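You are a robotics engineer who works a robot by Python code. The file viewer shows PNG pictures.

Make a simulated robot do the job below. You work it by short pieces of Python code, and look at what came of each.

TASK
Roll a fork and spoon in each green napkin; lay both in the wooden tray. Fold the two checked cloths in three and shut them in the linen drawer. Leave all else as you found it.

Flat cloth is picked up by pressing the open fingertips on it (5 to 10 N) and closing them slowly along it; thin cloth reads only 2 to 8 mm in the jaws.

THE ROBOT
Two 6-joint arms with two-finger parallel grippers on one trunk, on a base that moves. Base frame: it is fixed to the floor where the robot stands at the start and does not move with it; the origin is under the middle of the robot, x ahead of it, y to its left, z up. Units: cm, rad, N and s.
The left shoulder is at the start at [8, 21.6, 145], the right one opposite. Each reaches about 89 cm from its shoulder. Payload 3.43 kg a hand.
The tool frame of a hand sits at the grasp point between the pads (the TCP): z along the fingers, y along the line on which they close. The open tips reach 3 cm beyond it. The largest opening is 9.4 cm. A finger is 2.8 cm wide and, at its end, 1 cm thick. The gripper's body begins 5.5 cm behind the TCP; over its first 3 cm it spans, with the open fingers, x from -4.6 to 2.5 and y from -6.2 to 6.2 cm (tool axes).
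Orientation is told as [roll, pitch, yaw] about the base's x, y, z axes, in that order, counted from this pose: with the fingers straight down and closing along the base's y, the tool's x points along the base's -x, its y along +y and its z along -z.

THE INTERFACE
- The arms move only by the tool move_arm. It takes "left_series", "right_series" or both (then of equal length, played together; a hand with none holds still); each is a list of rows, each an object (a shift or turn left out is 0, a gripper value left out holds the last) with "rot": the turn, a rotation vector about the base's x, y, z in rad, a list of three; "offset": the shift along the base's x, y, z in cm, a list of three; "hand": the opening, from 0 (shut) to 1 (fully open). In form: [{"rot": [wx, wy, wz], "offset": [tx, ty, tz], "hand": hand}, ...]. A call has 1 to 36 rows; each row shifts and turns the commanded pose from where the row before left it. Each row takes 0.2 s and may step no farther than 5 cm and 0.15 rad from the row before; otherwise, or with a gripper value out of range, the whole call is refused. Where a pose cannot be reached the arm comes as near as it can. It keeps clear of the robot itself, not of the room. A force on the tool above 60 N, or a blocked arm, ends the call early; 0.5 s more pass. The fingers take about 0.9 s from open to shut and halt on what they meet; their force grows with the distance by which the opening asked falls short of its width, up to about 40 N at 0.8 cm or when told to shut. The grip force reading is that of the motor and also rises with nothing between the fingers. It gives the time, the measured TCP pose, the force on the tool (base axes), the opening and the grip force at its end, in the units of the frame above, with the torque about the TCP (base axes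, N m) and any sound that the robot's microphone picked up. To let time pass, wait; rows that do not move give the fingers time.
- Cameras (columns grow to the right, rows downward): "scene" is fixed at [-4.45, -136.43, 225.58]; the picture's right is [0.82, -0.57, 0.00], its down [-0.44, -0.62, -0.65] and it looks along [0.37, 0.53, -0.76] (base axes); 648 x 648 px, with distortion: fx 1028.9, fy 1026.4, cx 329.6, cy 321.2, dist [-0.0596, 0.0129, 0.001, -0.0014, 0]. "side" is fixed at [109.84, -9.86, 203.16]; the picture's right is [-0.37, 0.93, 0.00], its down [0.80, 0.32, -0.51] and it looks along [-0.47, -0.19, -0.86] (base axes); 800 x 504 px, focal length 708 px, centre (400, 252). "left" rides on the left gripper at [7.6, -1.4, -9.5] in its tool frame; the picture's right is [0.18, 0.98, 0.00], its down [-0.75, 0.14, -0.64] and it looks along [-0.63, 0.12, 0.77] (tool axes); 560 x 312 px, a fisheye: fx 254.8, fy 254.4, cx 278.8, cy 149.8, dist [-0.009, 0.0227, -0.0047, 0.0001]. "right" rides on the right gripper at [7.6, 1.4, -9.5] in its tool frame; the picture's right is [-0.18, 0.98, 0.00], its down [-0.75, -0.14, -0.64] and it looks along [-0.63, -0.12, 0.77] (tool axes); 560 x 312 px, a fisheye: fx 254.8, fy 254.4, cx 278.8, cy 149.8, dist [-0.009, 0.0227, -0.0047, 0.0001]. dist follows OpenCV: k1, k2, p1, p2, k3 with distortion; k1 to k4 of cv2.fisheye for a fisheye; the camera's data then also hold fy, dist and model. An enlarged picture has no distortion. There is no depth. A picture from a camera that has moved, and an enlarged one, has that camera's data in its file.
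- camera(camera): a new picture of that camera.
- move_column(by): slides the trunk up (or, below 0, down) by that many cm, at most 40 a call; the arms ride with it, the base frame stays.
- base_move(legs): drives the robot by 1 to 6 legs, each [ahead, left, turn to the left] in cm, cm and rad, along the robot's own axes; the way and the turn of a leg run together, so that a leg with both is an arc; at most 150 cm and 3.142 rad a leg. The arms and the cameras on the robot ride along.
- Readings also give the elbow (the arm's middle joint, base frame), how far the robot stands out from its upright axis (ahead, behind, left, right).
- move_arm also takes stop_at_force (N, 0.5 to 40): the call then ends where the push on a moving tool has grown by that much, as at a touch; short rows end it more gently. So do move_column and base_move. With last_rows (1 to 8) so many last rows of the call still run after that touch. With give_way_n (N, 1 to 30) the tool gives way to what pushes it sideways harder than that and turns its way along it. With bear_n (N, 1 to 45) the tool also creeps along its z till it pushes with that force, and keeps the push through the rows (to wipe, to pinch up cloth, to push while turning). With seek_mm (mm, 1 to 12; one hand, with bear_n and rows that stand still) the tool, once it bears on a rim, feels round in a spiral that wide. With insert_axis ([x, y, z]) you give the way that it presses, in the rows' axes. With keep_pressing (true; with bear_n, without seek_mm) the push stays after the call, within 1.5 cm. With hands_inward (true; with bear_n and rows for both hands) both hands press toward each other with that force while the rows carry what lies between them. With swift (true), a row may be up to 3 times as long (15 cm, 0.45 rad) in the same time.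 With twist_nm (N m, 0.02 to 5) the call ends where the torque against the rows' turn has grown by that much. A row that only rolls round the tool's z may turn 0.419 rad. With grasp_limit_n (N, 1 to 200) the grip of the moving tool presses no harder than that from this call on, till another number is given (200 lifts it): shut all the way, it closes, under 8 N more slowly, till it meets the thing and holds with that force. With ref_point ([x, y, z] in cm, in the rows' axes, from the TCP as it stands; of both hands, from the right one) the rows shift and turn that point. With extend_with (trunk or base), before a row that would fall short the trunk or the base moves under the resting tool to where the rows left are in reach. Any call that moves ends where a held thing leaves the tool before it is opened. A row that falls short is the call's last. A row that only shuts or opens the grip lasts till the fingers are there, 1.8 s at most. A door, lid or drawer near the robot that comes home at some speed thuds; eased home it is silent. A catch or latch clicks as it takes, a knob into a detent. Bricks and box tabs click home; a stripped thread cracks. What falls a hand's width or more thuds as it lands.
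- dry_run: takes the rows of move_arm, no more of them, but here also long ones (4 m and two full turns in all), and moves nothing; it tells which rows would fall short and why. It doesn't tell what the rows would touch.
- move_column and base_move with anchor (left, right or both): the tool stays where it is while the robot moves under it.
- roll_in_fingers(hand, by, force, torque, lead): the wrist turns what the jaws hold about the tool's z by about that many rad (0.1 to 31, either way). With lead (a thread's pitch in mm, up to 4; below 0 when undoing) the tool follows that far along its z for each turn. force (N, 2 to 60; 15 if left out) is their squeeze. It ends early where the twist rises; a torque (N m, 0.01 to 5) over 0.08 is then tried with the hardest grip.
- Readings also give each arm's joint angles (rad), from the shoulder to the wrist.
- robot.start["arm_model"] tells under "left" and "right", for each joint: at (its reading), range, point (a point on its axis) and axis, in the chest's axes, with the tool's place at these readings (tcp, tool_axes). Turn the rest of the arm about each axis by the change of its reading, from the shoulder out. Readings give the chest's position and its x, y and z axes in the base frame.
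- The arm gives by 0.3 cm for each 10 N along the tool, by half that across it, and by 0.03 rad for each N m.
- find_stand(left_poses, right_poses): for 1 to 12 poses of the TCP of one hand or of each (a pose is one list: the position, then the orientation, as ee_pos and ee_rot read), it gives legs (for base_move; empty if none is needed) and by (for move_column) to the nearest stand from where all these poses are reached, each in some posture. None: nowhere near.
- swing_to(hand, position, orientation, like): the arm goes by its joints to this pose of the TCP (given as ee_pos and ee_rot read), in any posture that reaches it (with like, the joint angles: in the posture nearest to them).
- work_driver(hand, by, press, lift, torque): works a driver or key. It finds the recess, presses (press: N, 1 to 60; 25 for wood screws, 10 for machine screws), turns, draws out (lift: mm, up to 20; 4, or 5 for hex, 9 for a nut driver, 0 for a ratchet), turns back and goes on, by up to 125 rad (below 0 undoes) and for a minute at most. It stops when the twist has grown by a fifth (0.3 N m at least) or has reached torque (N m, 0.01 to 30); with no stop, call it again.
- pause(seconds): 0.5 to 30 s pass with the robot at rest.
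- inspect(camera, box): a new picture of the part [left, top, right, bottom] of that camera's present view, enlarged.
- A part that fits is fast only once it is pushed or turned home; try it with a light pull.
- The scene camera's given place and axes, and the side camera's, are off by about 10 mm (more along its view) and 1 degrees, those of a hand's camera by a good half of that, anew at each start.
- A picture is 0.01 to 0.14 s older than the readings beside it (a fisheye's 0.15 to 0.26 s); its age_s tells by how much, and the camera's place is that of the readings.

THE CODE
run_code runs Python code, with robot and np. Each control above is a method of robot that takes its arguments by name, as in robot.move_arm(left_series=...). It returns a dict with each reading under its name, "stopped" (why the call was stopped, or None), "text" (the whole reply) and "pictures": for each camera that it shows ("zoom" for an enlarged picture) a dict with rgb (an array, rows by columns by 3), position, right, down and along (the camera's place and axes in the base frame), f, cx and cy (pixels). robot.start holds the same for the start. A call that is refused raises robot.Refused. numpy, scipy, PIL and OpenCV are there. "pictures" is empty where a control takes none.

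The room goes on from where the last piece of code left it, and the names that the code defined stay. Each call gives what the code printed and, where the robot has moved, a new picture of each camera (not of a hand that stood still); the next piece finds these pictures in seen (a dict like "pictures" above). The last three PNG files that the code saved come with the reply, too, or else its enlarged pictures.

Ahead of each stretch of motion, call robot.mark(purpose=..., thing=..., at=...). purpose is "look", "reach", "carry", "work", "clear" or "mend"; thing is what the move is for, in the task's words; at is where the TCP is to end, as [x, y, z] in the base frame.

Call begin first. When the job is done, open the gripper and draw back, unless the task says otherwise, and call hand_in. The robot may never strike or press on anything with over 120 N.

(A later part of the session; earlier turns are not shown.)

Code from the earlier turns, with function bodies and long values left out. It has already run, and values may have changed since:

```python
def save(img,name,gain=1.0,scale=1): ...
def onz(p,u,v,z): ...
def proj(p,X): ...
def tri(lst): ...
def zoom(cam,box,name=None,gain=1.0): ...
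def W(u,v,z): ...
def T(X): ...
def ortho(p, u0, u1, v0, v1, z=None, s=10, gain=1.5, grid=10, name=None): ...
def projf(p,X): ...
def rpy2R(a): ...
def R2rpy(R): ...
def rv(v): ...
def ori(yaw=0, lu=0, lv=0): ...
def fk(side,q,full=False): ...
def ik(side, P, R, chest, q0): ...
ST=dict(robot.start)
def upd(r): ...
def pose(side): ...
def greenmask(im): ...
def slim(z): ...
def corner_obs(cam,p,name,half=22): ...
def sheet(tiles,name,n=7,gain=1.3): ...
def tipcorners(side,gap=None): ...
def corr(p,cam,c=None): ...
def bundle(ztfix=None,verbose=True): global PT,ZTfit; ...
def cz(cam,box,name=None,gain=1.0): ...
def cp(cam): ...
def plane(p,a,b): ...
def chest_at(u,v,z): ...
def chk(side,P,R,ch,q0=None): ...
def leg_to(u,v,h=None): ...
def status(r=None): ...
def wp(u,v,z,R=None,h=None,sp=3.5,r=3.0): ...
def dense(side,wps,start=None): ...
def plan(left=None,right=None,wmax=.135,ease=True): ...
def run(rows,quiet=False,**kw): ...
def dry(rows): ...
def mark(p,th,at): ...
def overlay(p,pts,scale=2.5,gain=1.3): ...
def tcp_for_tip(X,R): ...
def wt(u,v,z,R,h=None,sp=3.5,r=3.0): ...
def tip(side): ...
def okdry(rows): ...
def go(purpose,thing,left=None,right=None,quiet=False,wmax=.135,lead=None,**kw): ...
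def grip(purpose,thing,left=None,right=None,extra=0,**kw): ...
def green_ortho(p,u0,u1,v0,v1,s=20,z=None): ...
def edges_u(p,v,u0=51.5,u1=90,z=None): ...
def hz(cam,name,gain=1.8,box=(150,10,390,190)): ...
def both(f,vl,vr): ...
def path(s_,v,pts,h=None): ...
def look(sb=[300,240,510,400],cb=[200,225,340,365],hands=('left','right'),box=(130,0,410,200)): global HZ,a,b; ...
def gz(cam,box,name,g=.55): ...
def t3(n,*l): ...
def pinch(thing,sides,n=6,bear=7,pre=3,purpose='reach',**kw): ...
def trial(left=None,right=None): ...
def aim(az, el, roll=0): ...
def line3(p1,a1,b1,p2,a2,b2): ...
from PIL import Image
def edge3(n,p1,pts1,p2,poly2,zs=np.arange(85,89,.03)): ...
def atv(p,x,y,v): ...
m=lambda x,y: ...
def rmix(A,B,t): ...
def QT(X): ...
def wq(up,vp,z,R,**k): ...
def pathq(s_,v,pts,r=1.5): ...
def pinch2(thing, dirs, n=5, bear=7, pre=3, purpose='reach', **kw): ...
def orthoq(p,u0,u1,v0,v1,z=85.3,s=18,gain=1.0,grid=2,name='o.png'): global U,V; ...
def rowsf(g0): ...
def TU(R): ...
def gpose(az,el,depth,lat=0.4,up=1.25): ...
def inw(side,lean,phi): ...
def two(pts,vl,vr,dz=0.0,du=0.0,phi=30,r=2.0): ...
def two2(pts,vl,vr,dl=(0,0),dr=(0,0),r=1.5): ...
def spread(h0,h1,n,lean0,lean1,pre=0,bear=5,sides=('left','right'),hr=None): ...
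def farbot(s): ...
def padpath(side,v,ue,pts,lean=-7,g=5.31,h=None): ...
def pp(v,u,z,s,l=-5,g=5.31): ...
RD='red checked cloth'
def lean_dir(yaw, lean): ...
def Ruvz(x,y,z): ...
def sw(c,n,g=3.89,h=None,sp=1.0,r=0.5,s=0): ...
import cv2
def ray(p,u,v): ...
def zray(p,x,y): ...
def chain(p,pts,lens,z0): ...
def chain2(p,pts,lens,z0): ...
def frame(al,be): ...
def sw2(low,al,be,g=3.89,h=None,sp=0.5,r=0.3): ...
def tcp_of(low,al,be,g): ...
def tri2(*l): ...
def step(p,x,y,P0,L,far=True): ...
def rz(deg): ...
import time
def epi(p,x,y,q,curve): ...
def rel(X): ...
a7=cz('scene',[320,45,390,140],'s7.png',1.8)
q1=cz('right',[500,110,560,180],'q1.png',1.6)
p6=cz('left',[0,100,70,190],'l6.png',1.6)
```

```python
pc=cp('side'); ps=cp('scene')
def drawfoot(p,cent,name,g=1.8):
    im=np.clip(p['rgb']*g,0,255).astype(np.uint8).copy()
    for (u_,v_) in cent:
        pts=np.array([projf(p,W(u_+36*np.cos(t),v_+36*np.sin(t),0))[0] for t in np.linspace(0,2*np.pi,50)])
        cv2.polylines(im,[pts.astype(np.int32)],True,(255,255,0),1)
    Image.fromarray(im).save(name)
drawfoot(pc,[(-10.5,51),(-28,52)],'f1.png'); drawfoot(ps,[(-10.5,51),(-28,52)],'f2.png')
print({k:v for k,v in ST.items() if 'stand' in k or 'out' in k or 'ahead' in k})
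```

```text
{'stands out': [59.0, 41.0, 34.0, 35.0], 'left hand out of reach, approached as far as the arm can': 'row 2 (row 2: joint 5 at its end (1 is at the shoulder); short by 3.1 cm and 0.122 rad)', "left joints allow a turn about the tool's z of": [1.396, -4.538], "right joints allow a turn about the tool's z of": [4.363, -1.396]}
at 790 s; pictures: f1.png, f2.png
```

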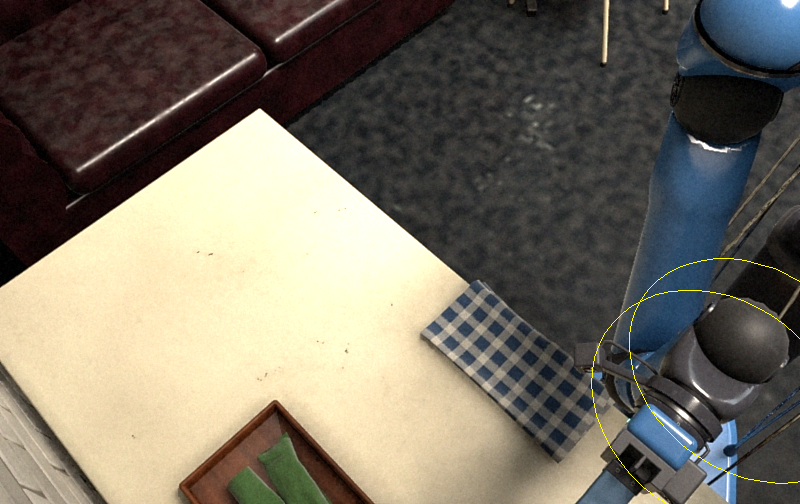

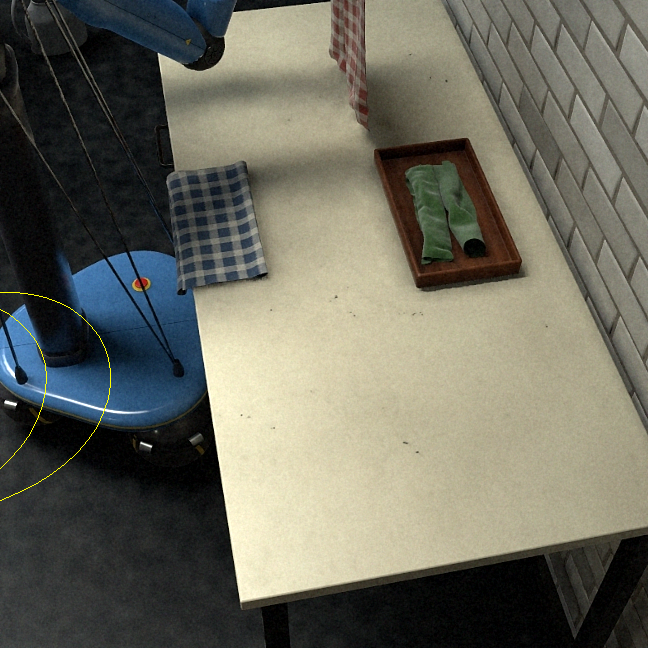

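```python
for xy in [(799,0),(799,120),(799,250),(799,400),(603,65),(665,12),(530,12),(400,40)]: print(xy,T(onz(pc,*xy,0)).round(0))
for xy in [(0,0),(0,150),(0,300),(0,500),(50,45)]: print('scene',xy,T(onz(ps,*xy,0)).round(0))
pics={k:v for k,v in globals().items() if isinstance(v,dict) and 'rgb' in v and 'position' in v}
for k,p in pics.items():
    ok=[]
    for X in [(-45,60,0),(-65,55,0),(-60,80,0),(-60,55,60)]:
        d=W(*X)-np.array(p['position']); 
        if d@np.array(p['along'])/np.linalg.norm(d)>0.3:
            x,y=projf(p,W(*X))[0]; h_,w_=p['rgb'].shape[:2]
            if 0<=x<w_ and 0<=y<h_: ok.append((X,int(x),int(y)))
    if ok: print(k,p['rgb'].shape,ok)
```

```text
(799, 0) [-185.  -19.    0.]
(799, 120) [-126.   14.    0.]
(799, 250) [-74.  43.   0.]
(799, 400) [-28.  69.   0.]
(603, 65) [-97. -54.  -0.]
(665, 12) [-140.  -54.    0.]
(530, 12) [-100.  -94.    0.]
(400, 40) [ -50. -121.   -0.]
scene (0, 0) [ -7. 243.   0.]
scene (0, 150) [ -6. 151.   0.]
scene (0, 300) [-5. 83.  0.]
scene (0, 500) [-4. 15.  0.]
scene (50, 45) [ 12. 209.   0.]
D (504, 800, 3) [((-45, 60, 0), 798, 341)]
at 790 s; pictures: none, as the robot has not moved
```

```python
mark('carry',RD,W(45.6,57,140.3))
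r=upd(robot.base_move(legs=[leg_to(-10.5,50)])); status(r)
time.sleep(2.1)
a7=cz('scene',[120,0,300,200],'s7.png',1.9)
```

```text
left uvz [ 45.67  68.43 140.32] dir [ 0.97  0.   -0.24] y [ 0.24 -0.    0.97] F [-1.5  0.7  1.4] gap 0.18 gF 16.3 q [  -7.   34.  144.   -7. -102.  -90.]
right uvz [ 45.71  45.94 140.36] dir [ 0.97  0.   -0.24] y [-0.24 -0.   -0.97] F [2.4 2.3 0.9] gap 0.21 gF 16.6 q [-32.  36. 135. -31. -96. -85.]
t 792.9 chest [-10.4  50.2 141.5] hd -0.411
at 796 s; pictures: scene, right, left, side, s7.png
```

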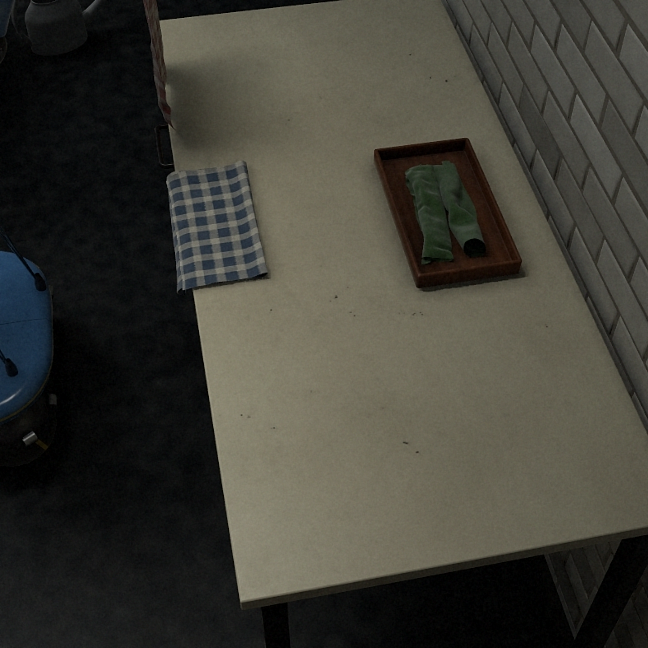

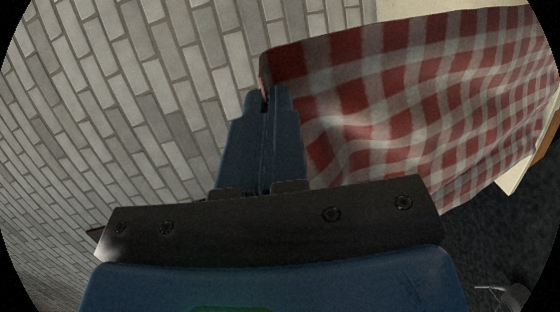

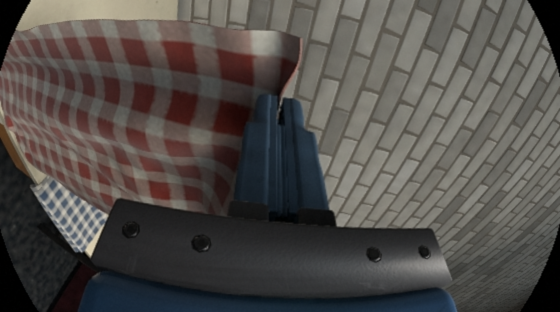

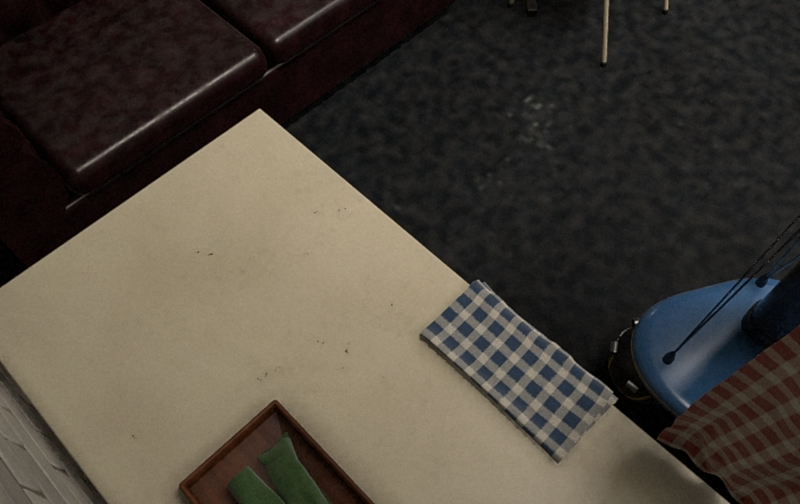

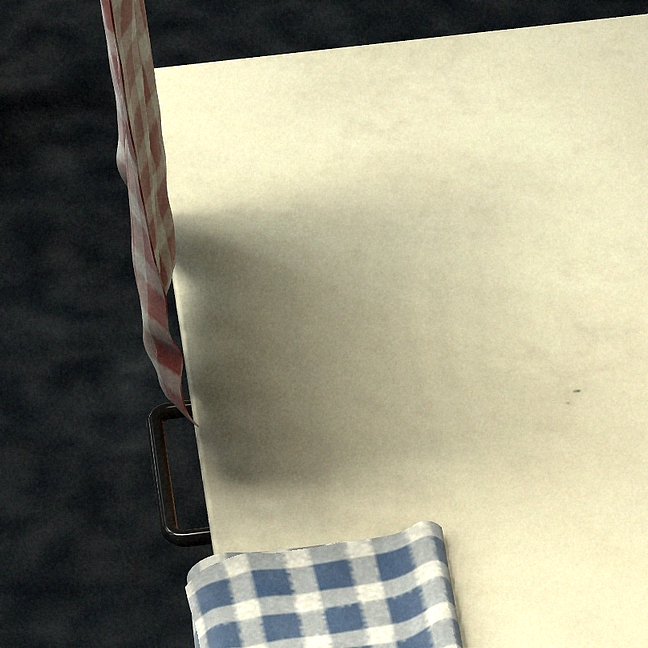

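```python
b7=cz('side',[640,390,760,504],'c7.png',1.9)
a8=cz('scene',[135,40,205,180],'s8.png',2.0)
```

```text
at 798 s; pictures: c7.png, s8.png
```

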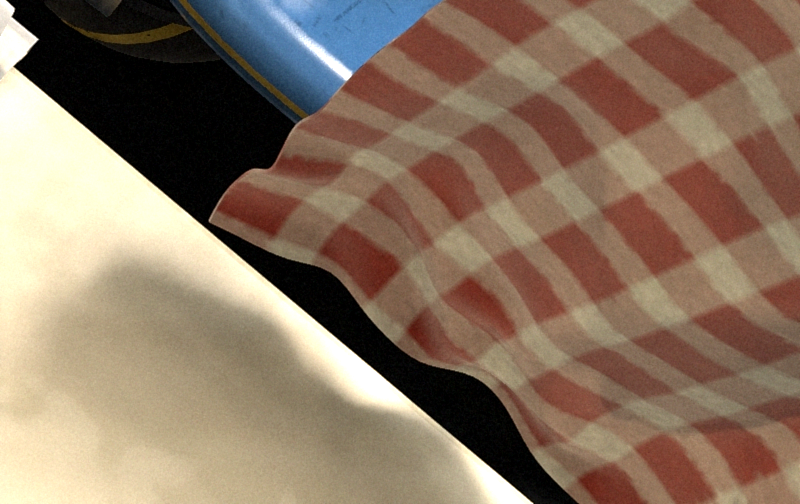

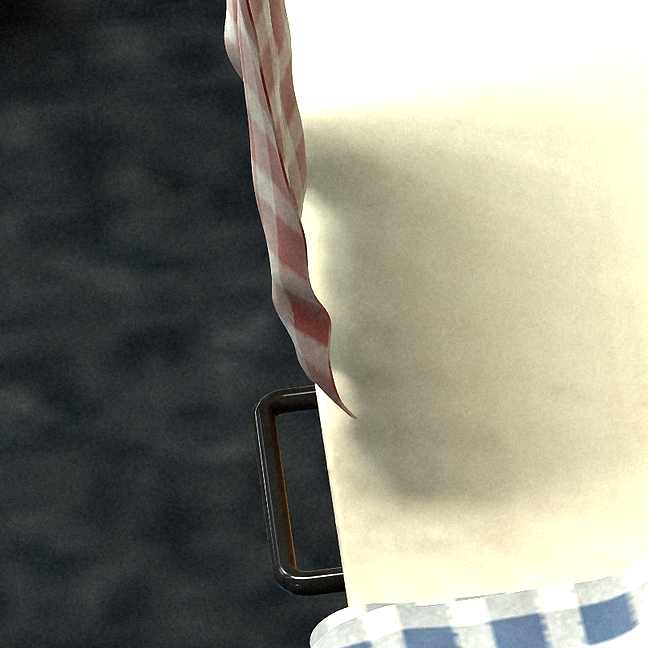

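```python
t3('BR',(b7,209,221),(a8,355,418))
print('edge',T(onz(b7,100,135,85)).round(1),T(onz(b7,500,478,85)).round(1),T(onz(a8,345,580,85)).round(1),T(onz(a8,290,20,85)).round(1))
print('mid bulge',[T(onz(a8,304,200,z)).round(1) for z in (86.5,87.5)])
c_=chest_at(-10.4,50.2,141.5)
for ln in (76,70,66):
  for u_ in (47.5,46.5,45.5):
    o=[]
    for s,v_,yw in (('left',66,-90),('right',42.8,90)):
        R=ori(yw,ln); q,e,_=chk(s,W(u_,v_,135)-3*R[:,2],R,c_); o.append((round(float(e),1),q[2],q[4]))
    print(ln,u_,o)
```

```text
BR [52.4 41.  88.8] [0.01, 0.01]
edge [50.9 36.4 85. ] [51.1 54.  85. ] [50.9 34.6 85. ] [52.3 77.3 85. ]
mid bulge [array([51.6, 60.4, 86.5]), array([51.6, 59.1, 87.5])]
76 47.5 [(0.0, np.float64(145.0), np.float64(-94.0)), (0.0, np.float64(140.0), np.float64(-92.0))]
76 46.5 [(0.0, np.float64(147.0), np.float64(-95.0)), (0.0, np.float64(141.0), np.float64(-93.0))]
76 45.5 [(0.9, np.float64(147.0), np.float64(-96.0)), (0.0, np.float64(143.0), np.float64(-94.0))]
70 47.5 [(0.0, np.float64(144.0), np.float64(-104.0)), (0.0, np.float64(139.0), np.float64(-101.0))]
70 46.5 [(0.0, np.float64(146.0), np.float64(-105.0)), (0.0, np.float64(140.0), np.float64(-102.0))]
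70 45.5 [(0.2, np.float64(147.0), np.float64(-106.0)), (0.0, np.float64(142.0), np.float64(-103.0))]
66 47.5 [(0.0, np.float64(142.0), np.float64(-110.0)), (0.0, np.float64(137.0), np.float64(-106.0))]
66 46.5 [(0.0, np.float64(144.0), np.float64(-111.0)), (0.0, np.float64(139.0), np.float64(-108.0))]
66 45.5 [(0.0, np.float64(146.0), np.float64(-113.0)), (0.0, np.float64(141.0), np.float64(-109.0))]
at 798 s; pictures: none, as the robot has not moved
```

```python
def both(pts,vl,vr,r=2.0):
    L=[wt(p[0],vl,p[1],ori(-90,p[2]),sp=p[3],r=r,h=(p[4] if len(p)>4 else None)) for p in pts]
    R=[wt(p[0],vr,p[1],ori(90,p[2]),sp=p[3],r=r,h=(p[4] if len(p)>4 else None)) for p in pts]
    return L,R
Lw,Rw=both([(46.4,138.8,73,0.7),(46.3,133.2,73,1.2)],66.3,43.1,r=0.8)
print(trial(Lw,Rw))
r=go('carry',RD,left=Lw,right=Rw)
time.sleep(1)
b7=cz('side',[620,380,760,504],'c7.png',1.9)
a8=cz('scene',[125,40,215,190],'s8.png',2.0)
```

```text
(11, 'every row is in reach')
left uvz [ 43.76  66.25 133.93] dir [ 0.96  0.   -0.29] y [ 0.29 -0.    0.96] F [-1.8  0.9  2.5] gap 0.18 gF 16.3 q [-12.  23. 147. -11. -96. -88.]
right uvz [ 43.64  43.03 133.96] dir [ 0.96  0.   -0.29] y [-0.29 -0.   -0.96] F [0.8 1.8 2.8] gap 0.21 gF 16.3 q [-29.  25. 141. -27. -94. -83.]
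t 800.4 chest [-10.1  50.2 141.4] hd -0.411
  | left joints allow a turn about the tool's z of: [1.396, -4.538]
  | right joints allow a turn about the tool's z of: [4.363, -1.571]
at 801 s; pictures: scene, right, left, side, c7.png, s8.png
```

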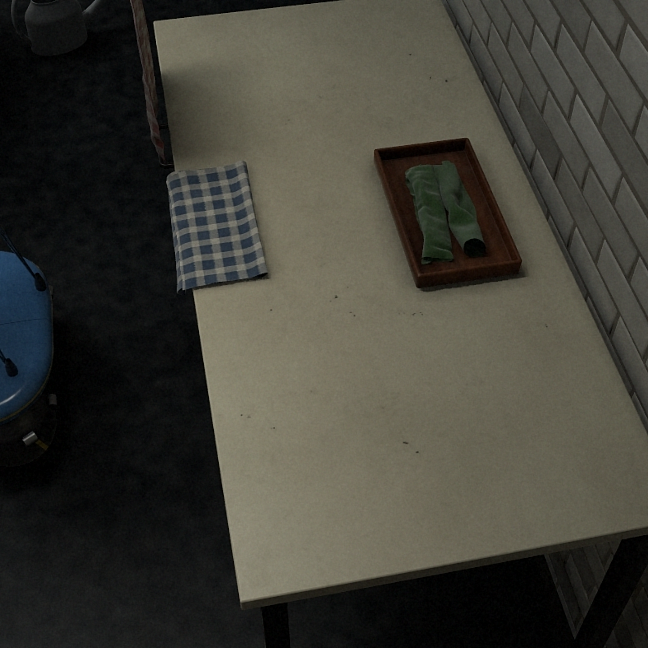

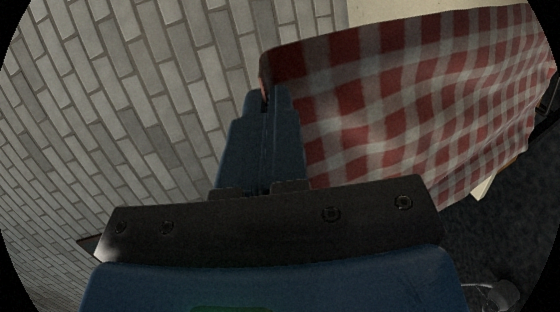

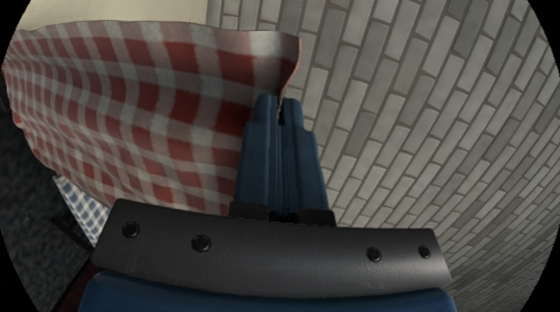

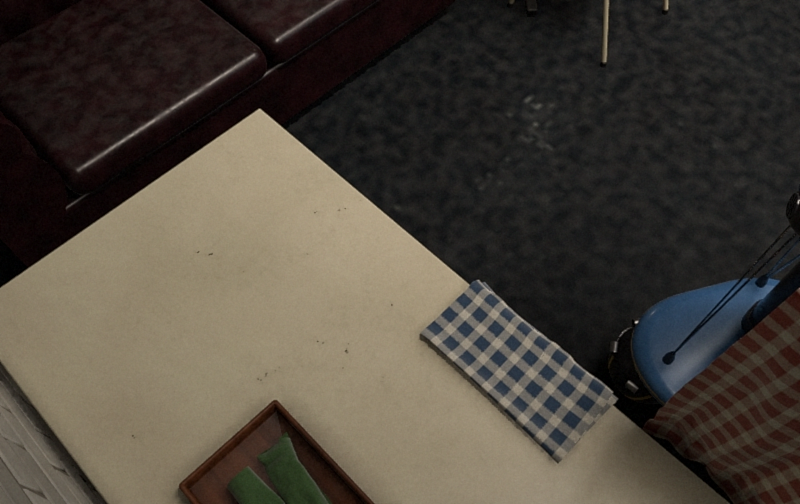

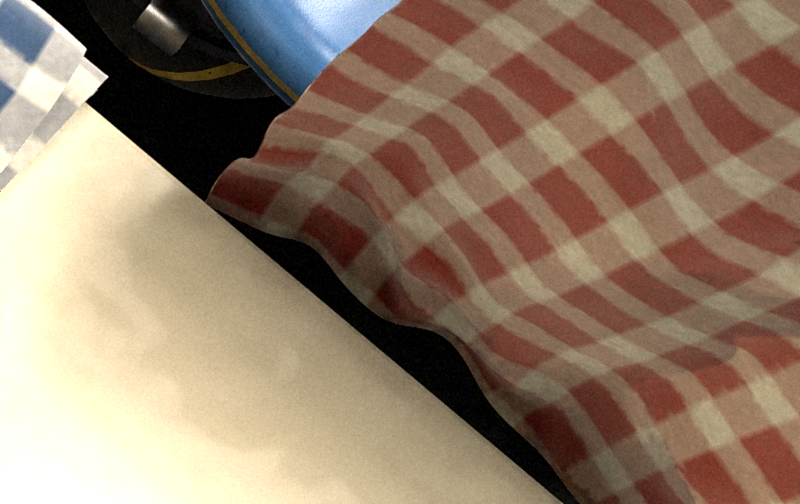

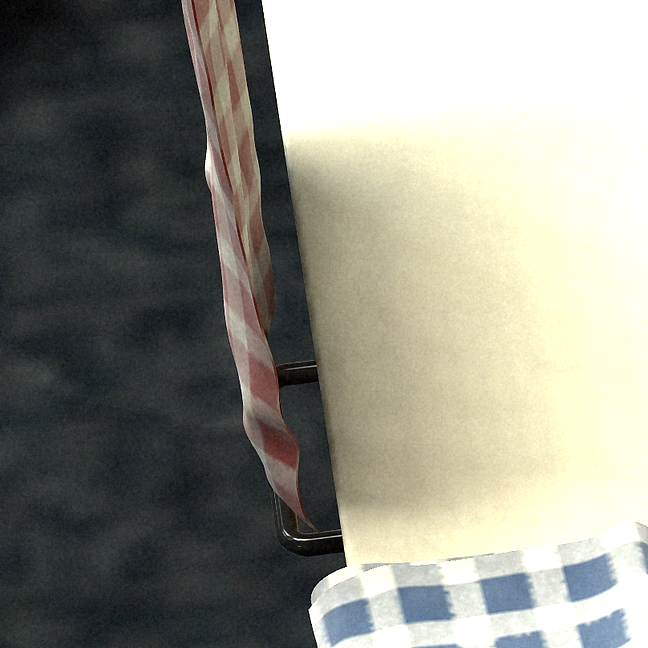

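```python
t3('BR',(b7,206,203),(a8,318,531))
Lw,Rw=both([(51,132.8,73,1.5),(56.5,130.6,71,1.8),(62.5,124.8,68,2.2),(70,117,64,2.2)],66.3,43.1)
print(trial(Lw,Rw))
r=go('carry',RD,left=Lw,right=Rw)
time.sleep(1)
b7=cz('side',[600,380,760,504],'c7.png',1.6)
a8=cz('scene',[130,20,300,190],'s8.png',1.9)
```

```text
BR [49.8 38.6 82.3] [0.03, 0.03]
(16, 'every row is in reach')
left uvz [ 67.17  66.34 118.41] dir [ 0.9  -0.   -0.44] y [0.44 0.   0.9 ] F [-1.8 -0.2  2.8] gap 0.18 gF 16.1 q [ -6.  33.  91.  -6. -60. -84.]
right uvz [ 67.34  43.11 118.34] dir [ 0.9  -0.   -0.44] y [-0.44  0.01 -0.9 ] F [1.6 1.8 2.5] gap 0.21 gF 16.2 q [-16.  35.  86. -17. -59. -74.]
t 804.6 chest [-10.1  50.2 141.4] hd -0.411
  | left joints allow a turn about the tool's z of: [1.396, -4.363]
  | right joints allow a turn about the tool's z of: [4.189, -1.571]
at 805 s; pictures: scene, right, left, side, c7.png, s8.png
```

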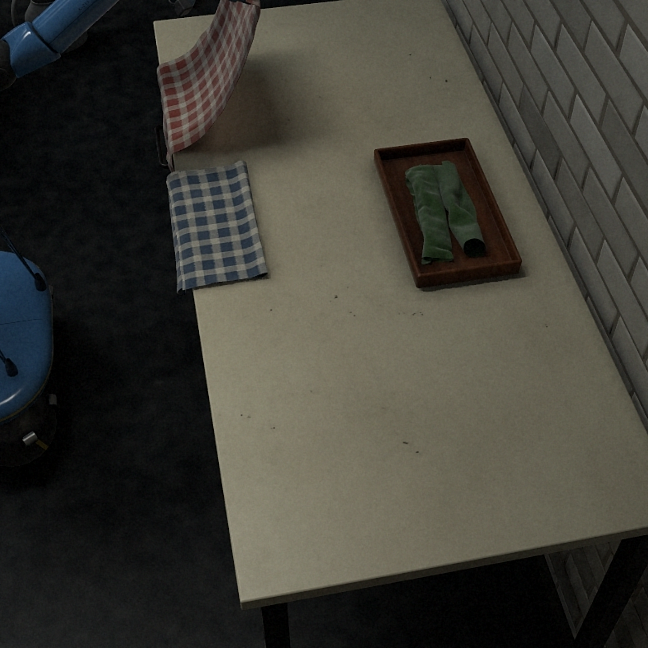

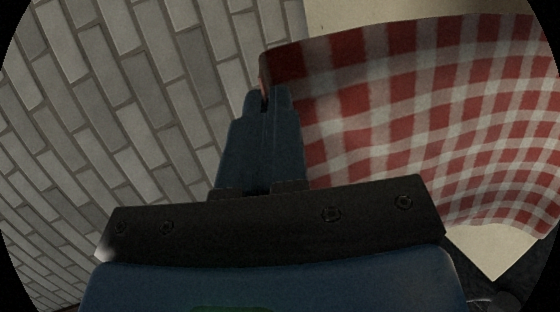

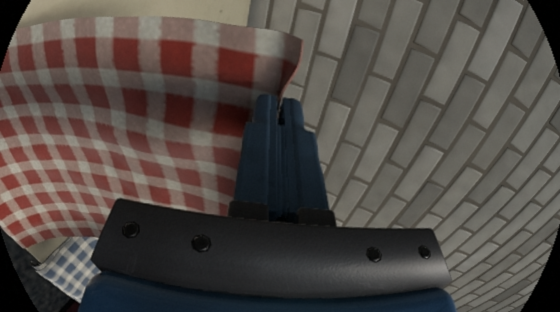

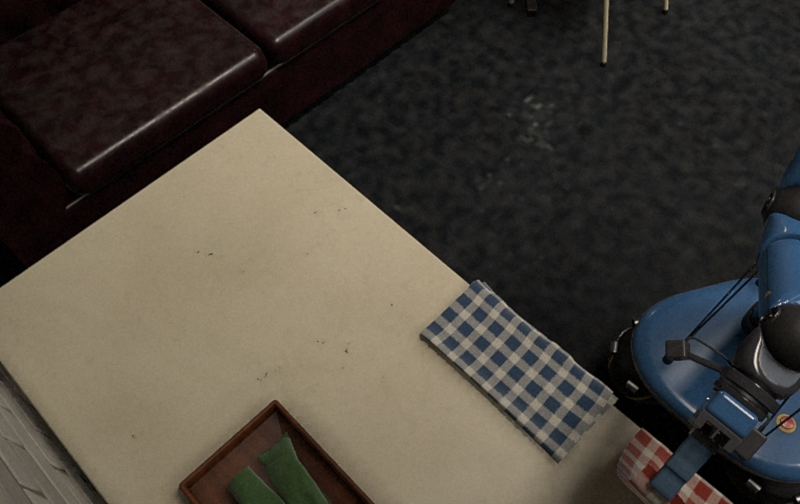

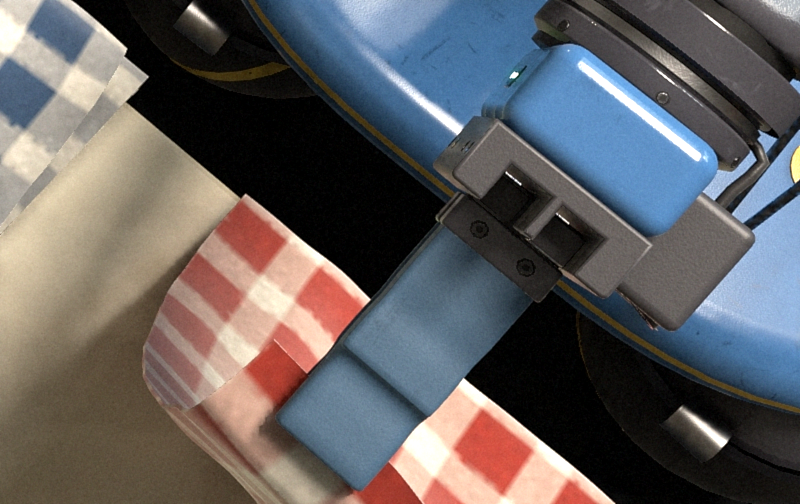

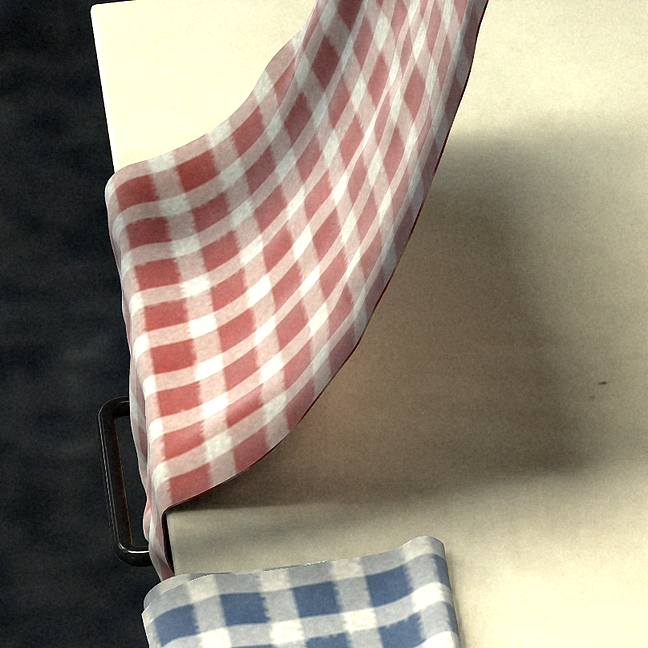

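```python
a9=cz('scene',[150,125,205,180],'s9.png',2.6)
for xy in [(165,505),(210,490),(275,445),(320,395),(360,340),(410,230),(455,100)]:
    print(xy,np.round(T(atv(a8,*xy,39.6)) if abs(atv(a8,*xy,39.6)[2])>0 else 0,1), np.round(atv(a8,*xy,39.6),1))
print(T(onz(b7,245,195,85.1)).round(1))
for z in (85,83,81,79,77): print(z,projf(a9,W(50.7,39.5,z)).round(0))
```

```text
(165, 505) [30.7 56.7 84.2] [50.9 39.6 84.2]
(210, 490) [33.  57.7 84.9] [53.5 39.6 84.9]
(275, 445) [36.5 59.3 87.5] [57.3 39.6 87.5]
(320, 395) [39.1 60.4 90.5] [60.  39.6 90.5]
(360, 340) [41.3 61.4 93.9] [62.5 39.6 93.9]
(410, 230) [ 44.2  62.6 100.7] [ 65.6  39.6 100.7]
(455, 100) [ 46.8  63.8 108.4] [ 68.5  39.6 108.4]
[50.8 38.3 85.1]
85 [[250. 295.]]
83 [[262. 380.]]
81 [[275. 465.]]
79 [[287. 548.]]
77 [[300. 631.]]
at 805 s; pictures: s9.png
```

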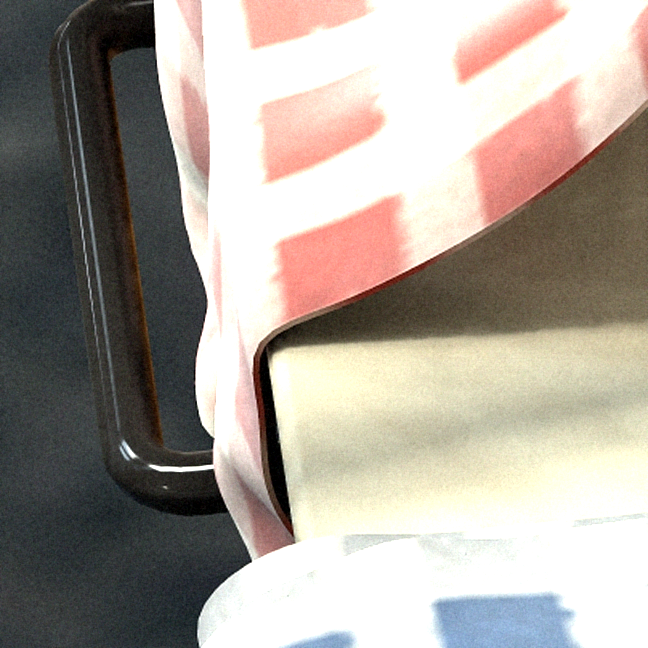

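```python
q1=cz('right',[250,0,560,260],'q1.png',1.4)
a9=cz('scene',[150,0,290,180],'s9.png',1.7)
pp=cp('left'); save(np.array(Image.fromarray(pp['rgb'][:, :320]).resize((960,936),Image.BICUBIC)),'l6.png',1.3)
```

```text
at 805 s; pictures: q1.png, s9.png, l6.png
```

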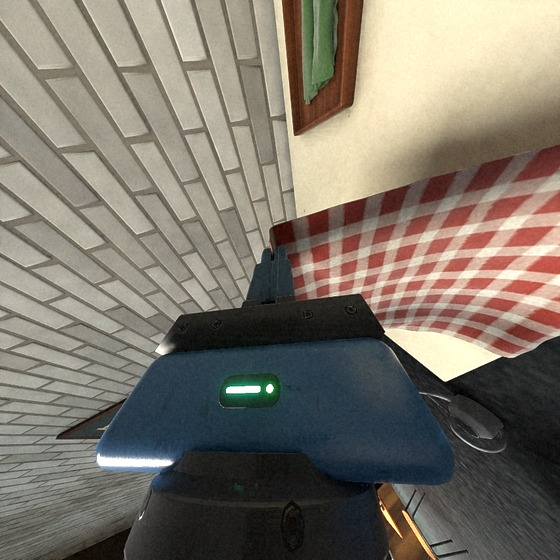

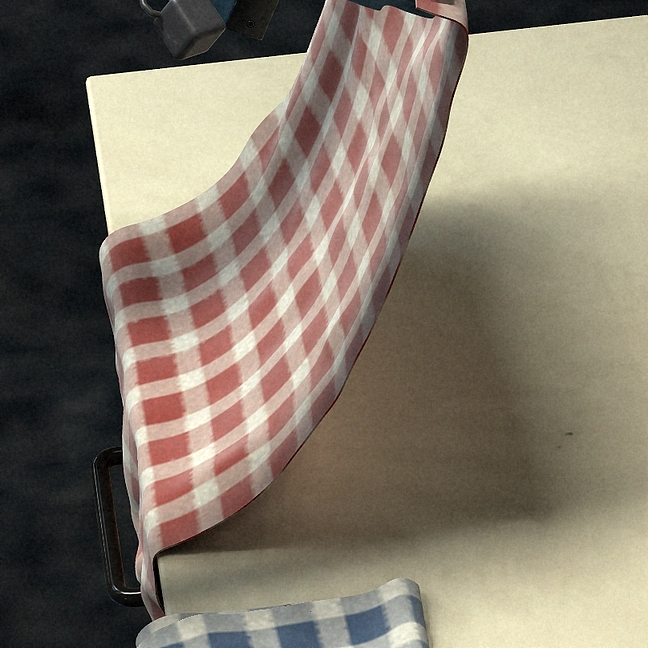

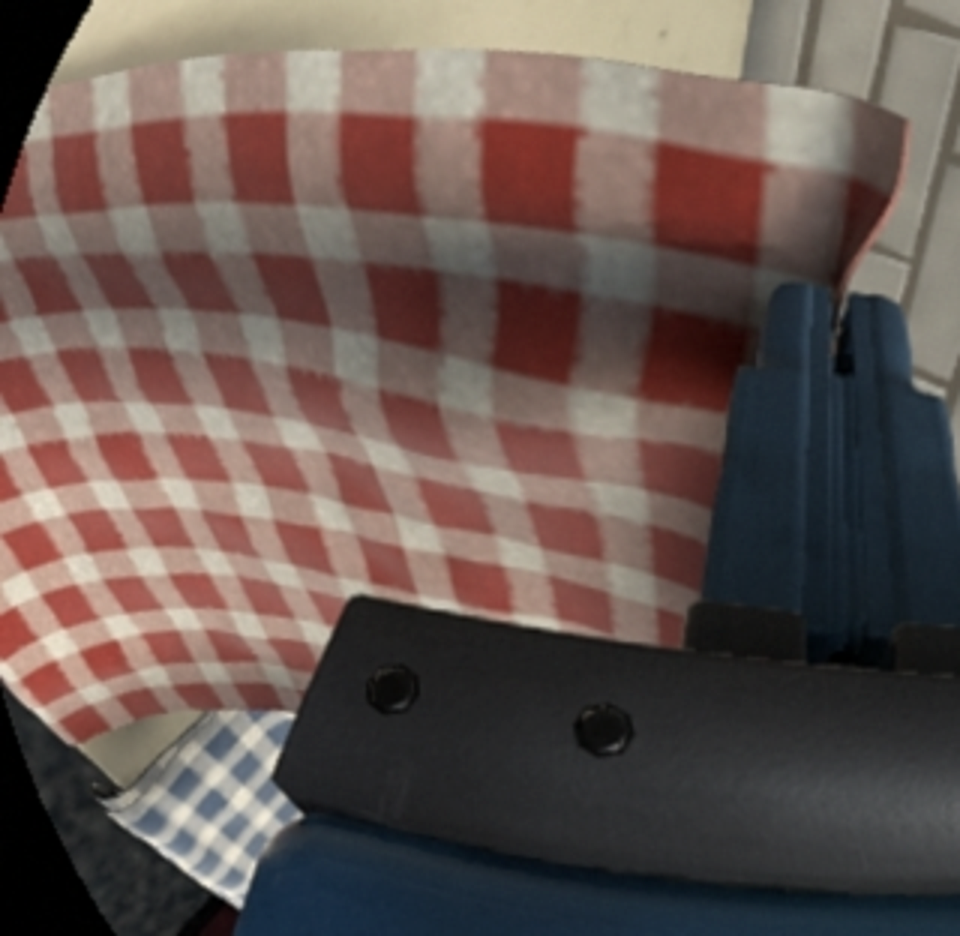

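```python
mark('carry',RD,W(78.5,54,118.3))
r=upd(robot.base_move(legs=[leg_to(0.8,49.3)])); status(r)
time.sleep(1)
a9=cz('scene',[140,0,330,190],'s9.png',1.7)
b7=cz('side',[600,380,760,504],'c7.png',1.5)
```

```text
left uvz [ 77.88  65.51 118.54] dir [ 0.9  -0.   -0.44] y [0.44 0.   0.9 ] F [ 0.1 -0.2  1.7] gap 0.18 gF 16.4 q [ -6.  33.  91.  -6. -60. -84.]
right uvz [ 77.99  42.28 118.49] dir [ 0.9  -0.01 -0.44] y [-0.44  0.01 -0.9 ] F [1.1 0.8 2.2] gap 0.21 gF 15.8 q [-16.  35.  86. -17. -59. -74.]
t 807.4 chest [  0.5  49.4 141.4] hd -0.417
at 809 s; pictures: scene, right, left, side, s9.png, c7.png
```

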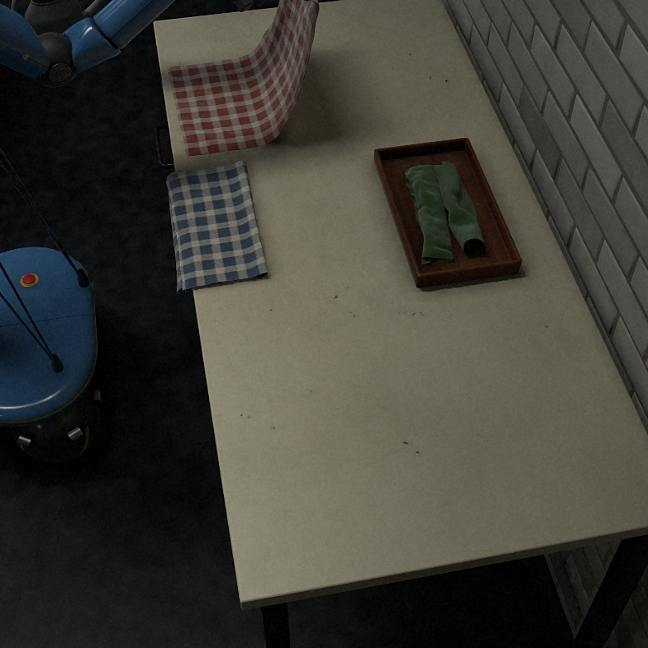

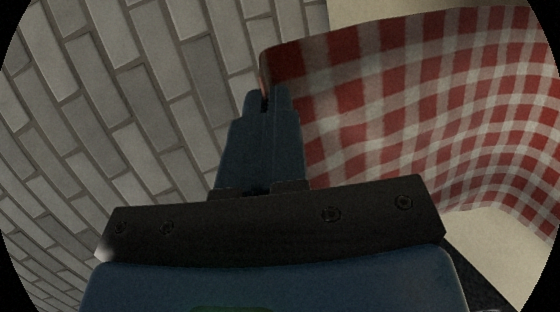

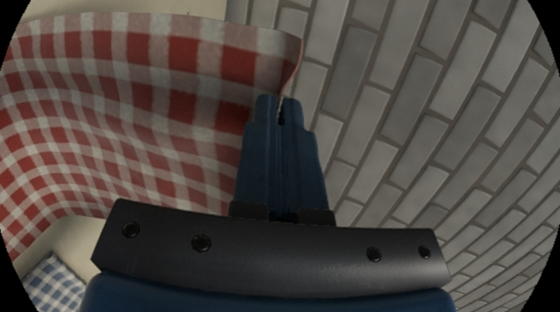

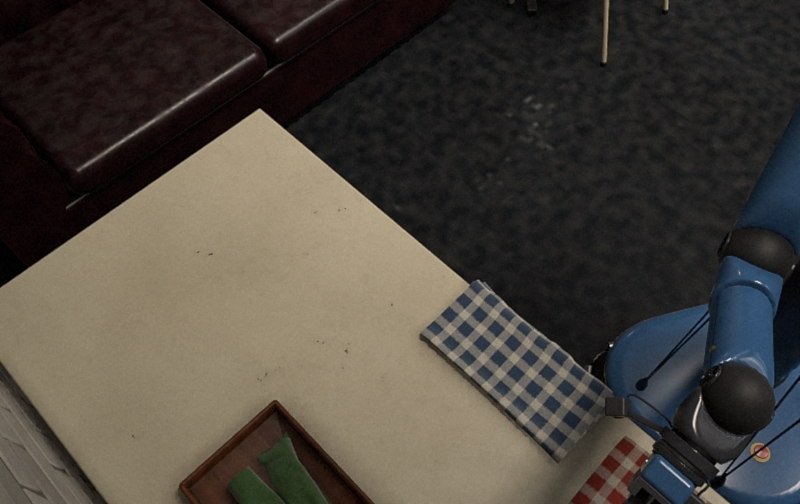

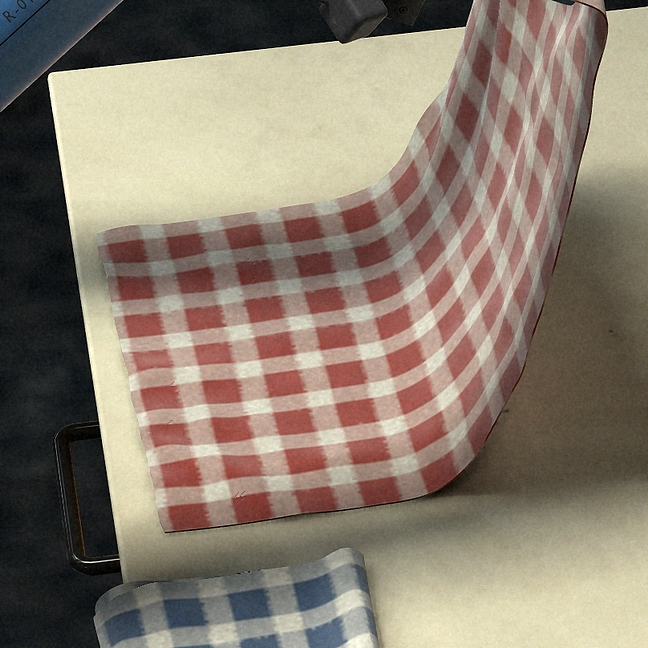

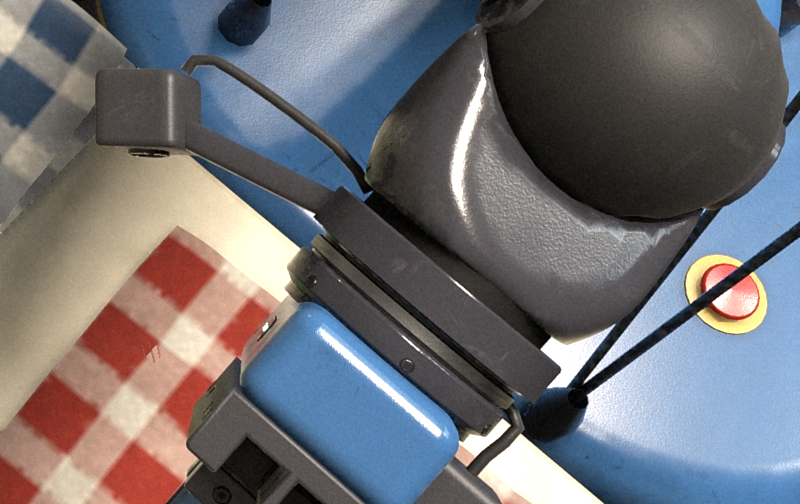

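```python
for n,xy in dict(R=(163,532),L=(98,234),r1=(207,529),r2=(273,521),r3=(333,512),r4=(390,503),l1=(145,226),l2=(203,219),l3=(258,212),l4=(313,203)).items(): print(n,T(onz(a9,*xy,85.15)).round(1))
print('side R',T(onz(b7,178,226,85.15)).round(1), 'edge',T(onz(b7,290,250,85)).round(1), T(onz(a9,118,560,85)).round(1),T(onz(a9,75,240,85)).round(1))
for xy in [(430,495),(465,465),(500,415),(525,355),(555,260),(585,130),(605,40)]: print(np.round(atv(a9,*xy,39.3),1))
```

```text
R [53.7 36.8 85.2]
L [52.6 67.6 85.2]
r1 [56.4 36.6 85.2]
r2 [60.5 36.6 85.2]
r3 [64.2 36.7 85.2]
r4 [67.8 36.9 85.2]
l1 [55.8 67.9 85.2]
l2 [59.7 67.9 85.2]
l3 [63.4 68.  85.2]
l4 [67.1 68.3 85.2]
side R [53.8 37.1 85.2] edge [51.4 40.9 85. ] [50.8 35.  85. ] [51.  67.4 85. ]
[70.6 39.3 83.3]
[72.9 39.3 85.4]
[75.2 39.3 89. ]
[76.8 39.3 93.3]
[ 78.8  39.3 100.1]
[ 80.7  39.3 108.8]
[ 81.9  39.3 114.6]
at 809 s; pictures: none, as the robot has not moved
```

```python
pts=[(83.5,110,62,2.0,41.3),(86,103.5,60,2.0,40.7),(86,100,57,1.8,40.5),(83.6,95.4,50,1.8,40.4),(79,90.7,41,1.6,40.2),(74.0,86.9,32,1.2,40.1)]
Lw=[wt(p[0]-0.3,p[4]+23.3,p[1],ori(-90,p[2]),sp=p[3],r=1.5) for p in pts]
Rw=[wt(p[0]+0.3,p[4],p[1],ori(90,p[2]),sp=p[3],r=1.5) for p in pts]
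print(trial(Lw,Rw))
r=go('work',RD,left=Lw,right=Rw)
time.sleep(0.7)
a9=cz('scene',[150,0,360,190],'s9.png',1.7)
```

```text
(22, 'every row is in reach')
left uvz [72.37 63.42 89.3 ] dir [ 0.53 -0.   -0.85] y [0.85 0.   0.53] F [-0.2  0.7  1.5] gap 0.18 gF 16.0 q [ -8.  31.  56.  -5. -55. -80.]
right uvz [72.84 40.07 89.26] dir [ 0.53 -0.   -0.85] y [-0.85  0.   -0.53] F [2.8 1.8 0.4] gap 0.21 gF 16.1 q [-13.  34.  50.  -8. -54. -74.]
t 814.4 chest [  0.8  49.4 141.4] hd -0.417
  | left joints allow a turn about the tool's z of: [1.571, -4.363]
  | right joints allow a turn about the tool's z of: [4.189, -1.571]
at 814 s; pictures: scene, right, left, side, s9.png
```

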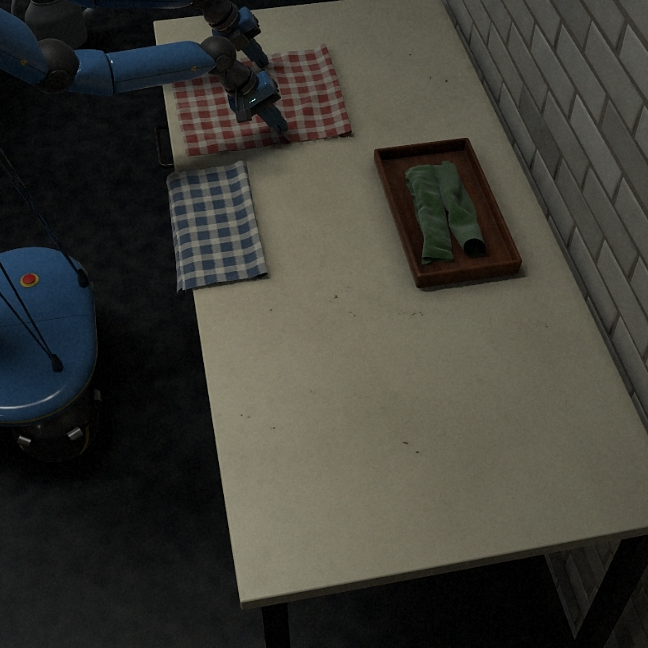

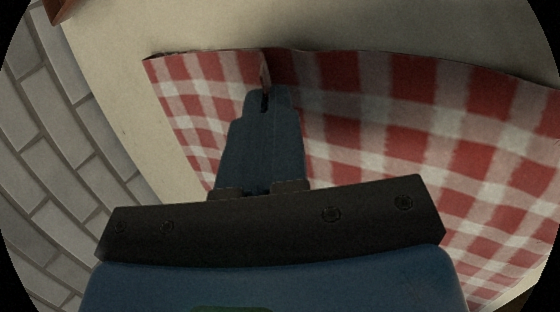

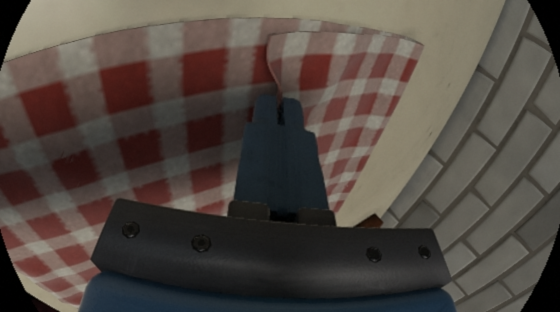

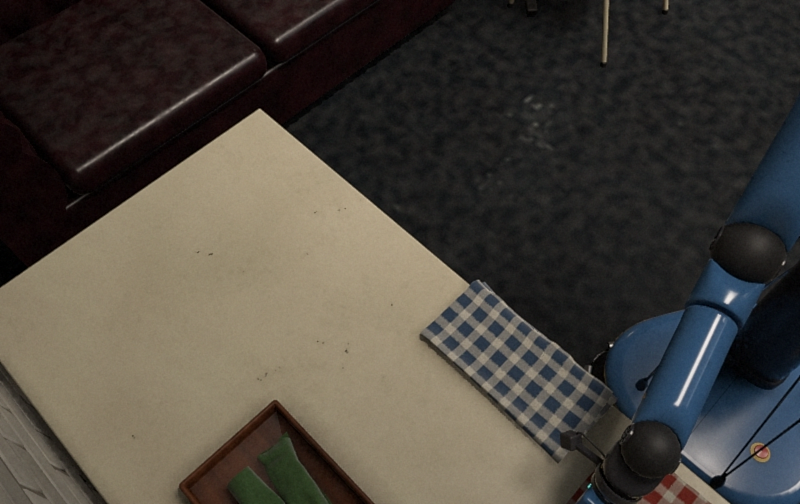

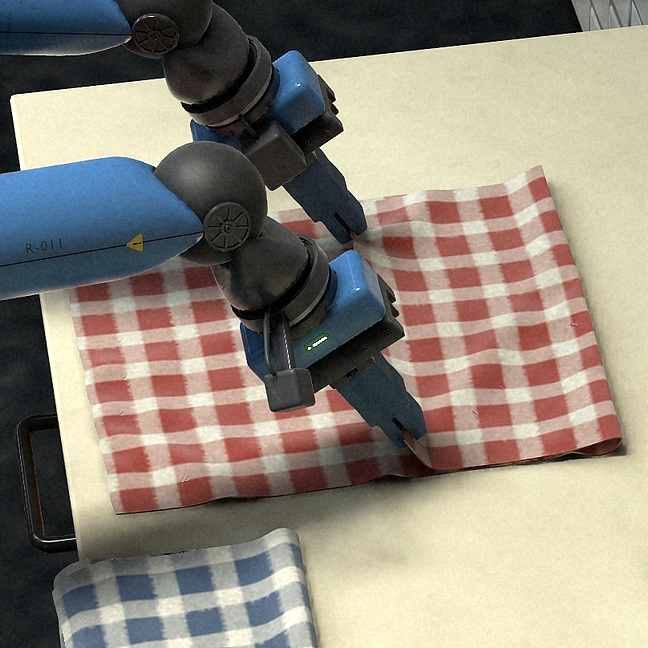

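```python
print('near R',T(onz(a9,114,514,85.15)).round(1))
print('fold R',T(onz(a9,623,445,85.7)).round(1),'fold L',T(onz(a9,542,168,85.8)).round(1))
pl=cp('left'); pr=cp('right')
t3('foldL',(a9,541,166),(pl,424,46)); t3('foldR',(a9,621,441),(pr,143,61))
print('L edge bottom',[T(onz(pl,x,y,85.15)).round(1) for x,y in [(100,32),(200,19),(300,19),(380,30)]])
print('L edge top',[T(onz(pl,x,y,z)).round(1) for x,y,z in [(270,36,86.0),(330,33,85.4),(380,36,85.4)]])
print('R edge bottom',[T(onz(pr,x,y,85.15)).round(1) for x,y in [(500,73),(400,55),(300,50),(200,50)]])
```

```text
near R [53.6 36.8 85.2]
fold R [88.5 36.7 85.7] fold L [89.1 68.9 85.8]
foldL [88.9 68.4 86.4] [0.03, 0.03]
foldR [88.4 36.8 86.1] [0.08, 0.08]
L edge bottom [array([65.6, 68.3, 85.2]), array([69.9, 68.4, 85.2]), array([75.5, 68.6, 85.2]), array([83.1, 68.6, 85.2])]
L edge top [array([73.2, 67.8, 86. ]), array([77.7, 68. , 85.4]), array([82.9, 68.2, 85.4])]
R edge bottom [array([63. , 36.8, 85.2]), array([67.7, 36.8, 85.2]), array([72.9, 36.9, 85.2]), array([81. , 36.8, 85.2])]
at 814 s; pictures: none, as the robot has not moved
```

```python
def pf(u,z,lean,g):   # far pad's tip edge -> fingertip middle
    l=np.radians(lean); return u-g/2*np.cos(l), z-g/2*np.sin(l)
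Lw=[wt(73.5,63.4,87.0,ori(-90,30),h=0.2,sp=0.3,r=0.2),wt(71.0,63.5,88.2,ori(-90,28),h=0.36,sp=1.0,r=1)]
Rw=[wt(74.1,40.1,87.0,ori(90,30),h=0.2,sp=0.3,r=0.2),wt(71.6,40.0,88.2,ori(90,28),h=0.36,sp=1.0,r=1)]
Lw.append(wt(67,63.8,91,ori(-90,30),h=0.5,sp=2)); Rw.append(wt(67.4,39.9,91,ori(90,30),h=0.5,sp=2))
r=go('clear',RD,left=Lw,right=Rw)
a9=cz('scene',[150,0,360,190],'s9.png',1.7)
```

```text
left uvz [65.37 63.74 93.65] dir [ 0.5   0.   -0.87] y [ 0.87 -0.    0.5 ] F [-0.3  0.6  1.4] gap 4.71 gF 0.1 q [ -9.  19.  84.  -5. -73. -81.]
right uvz [65.83 39.95 93.62] dir [ 0.5   0.   -0.87] y [-0.87  0.01 -0.5 ] F [1.1 1.2 0.3] gap 4.76 gF 0.0 q [-14.  21.  80.  -7. -72. -75.]
t 817.0 chest [  0.8  49.4 141.4] hd -0.417
  | left joints allow a turn about the tool's z of: [1.571, -4.363]
  | right joints allow a turn about the tool's z of: [4.189, -1.571]
at 817 s; pictures: scene, right, left, side, s9.png
```

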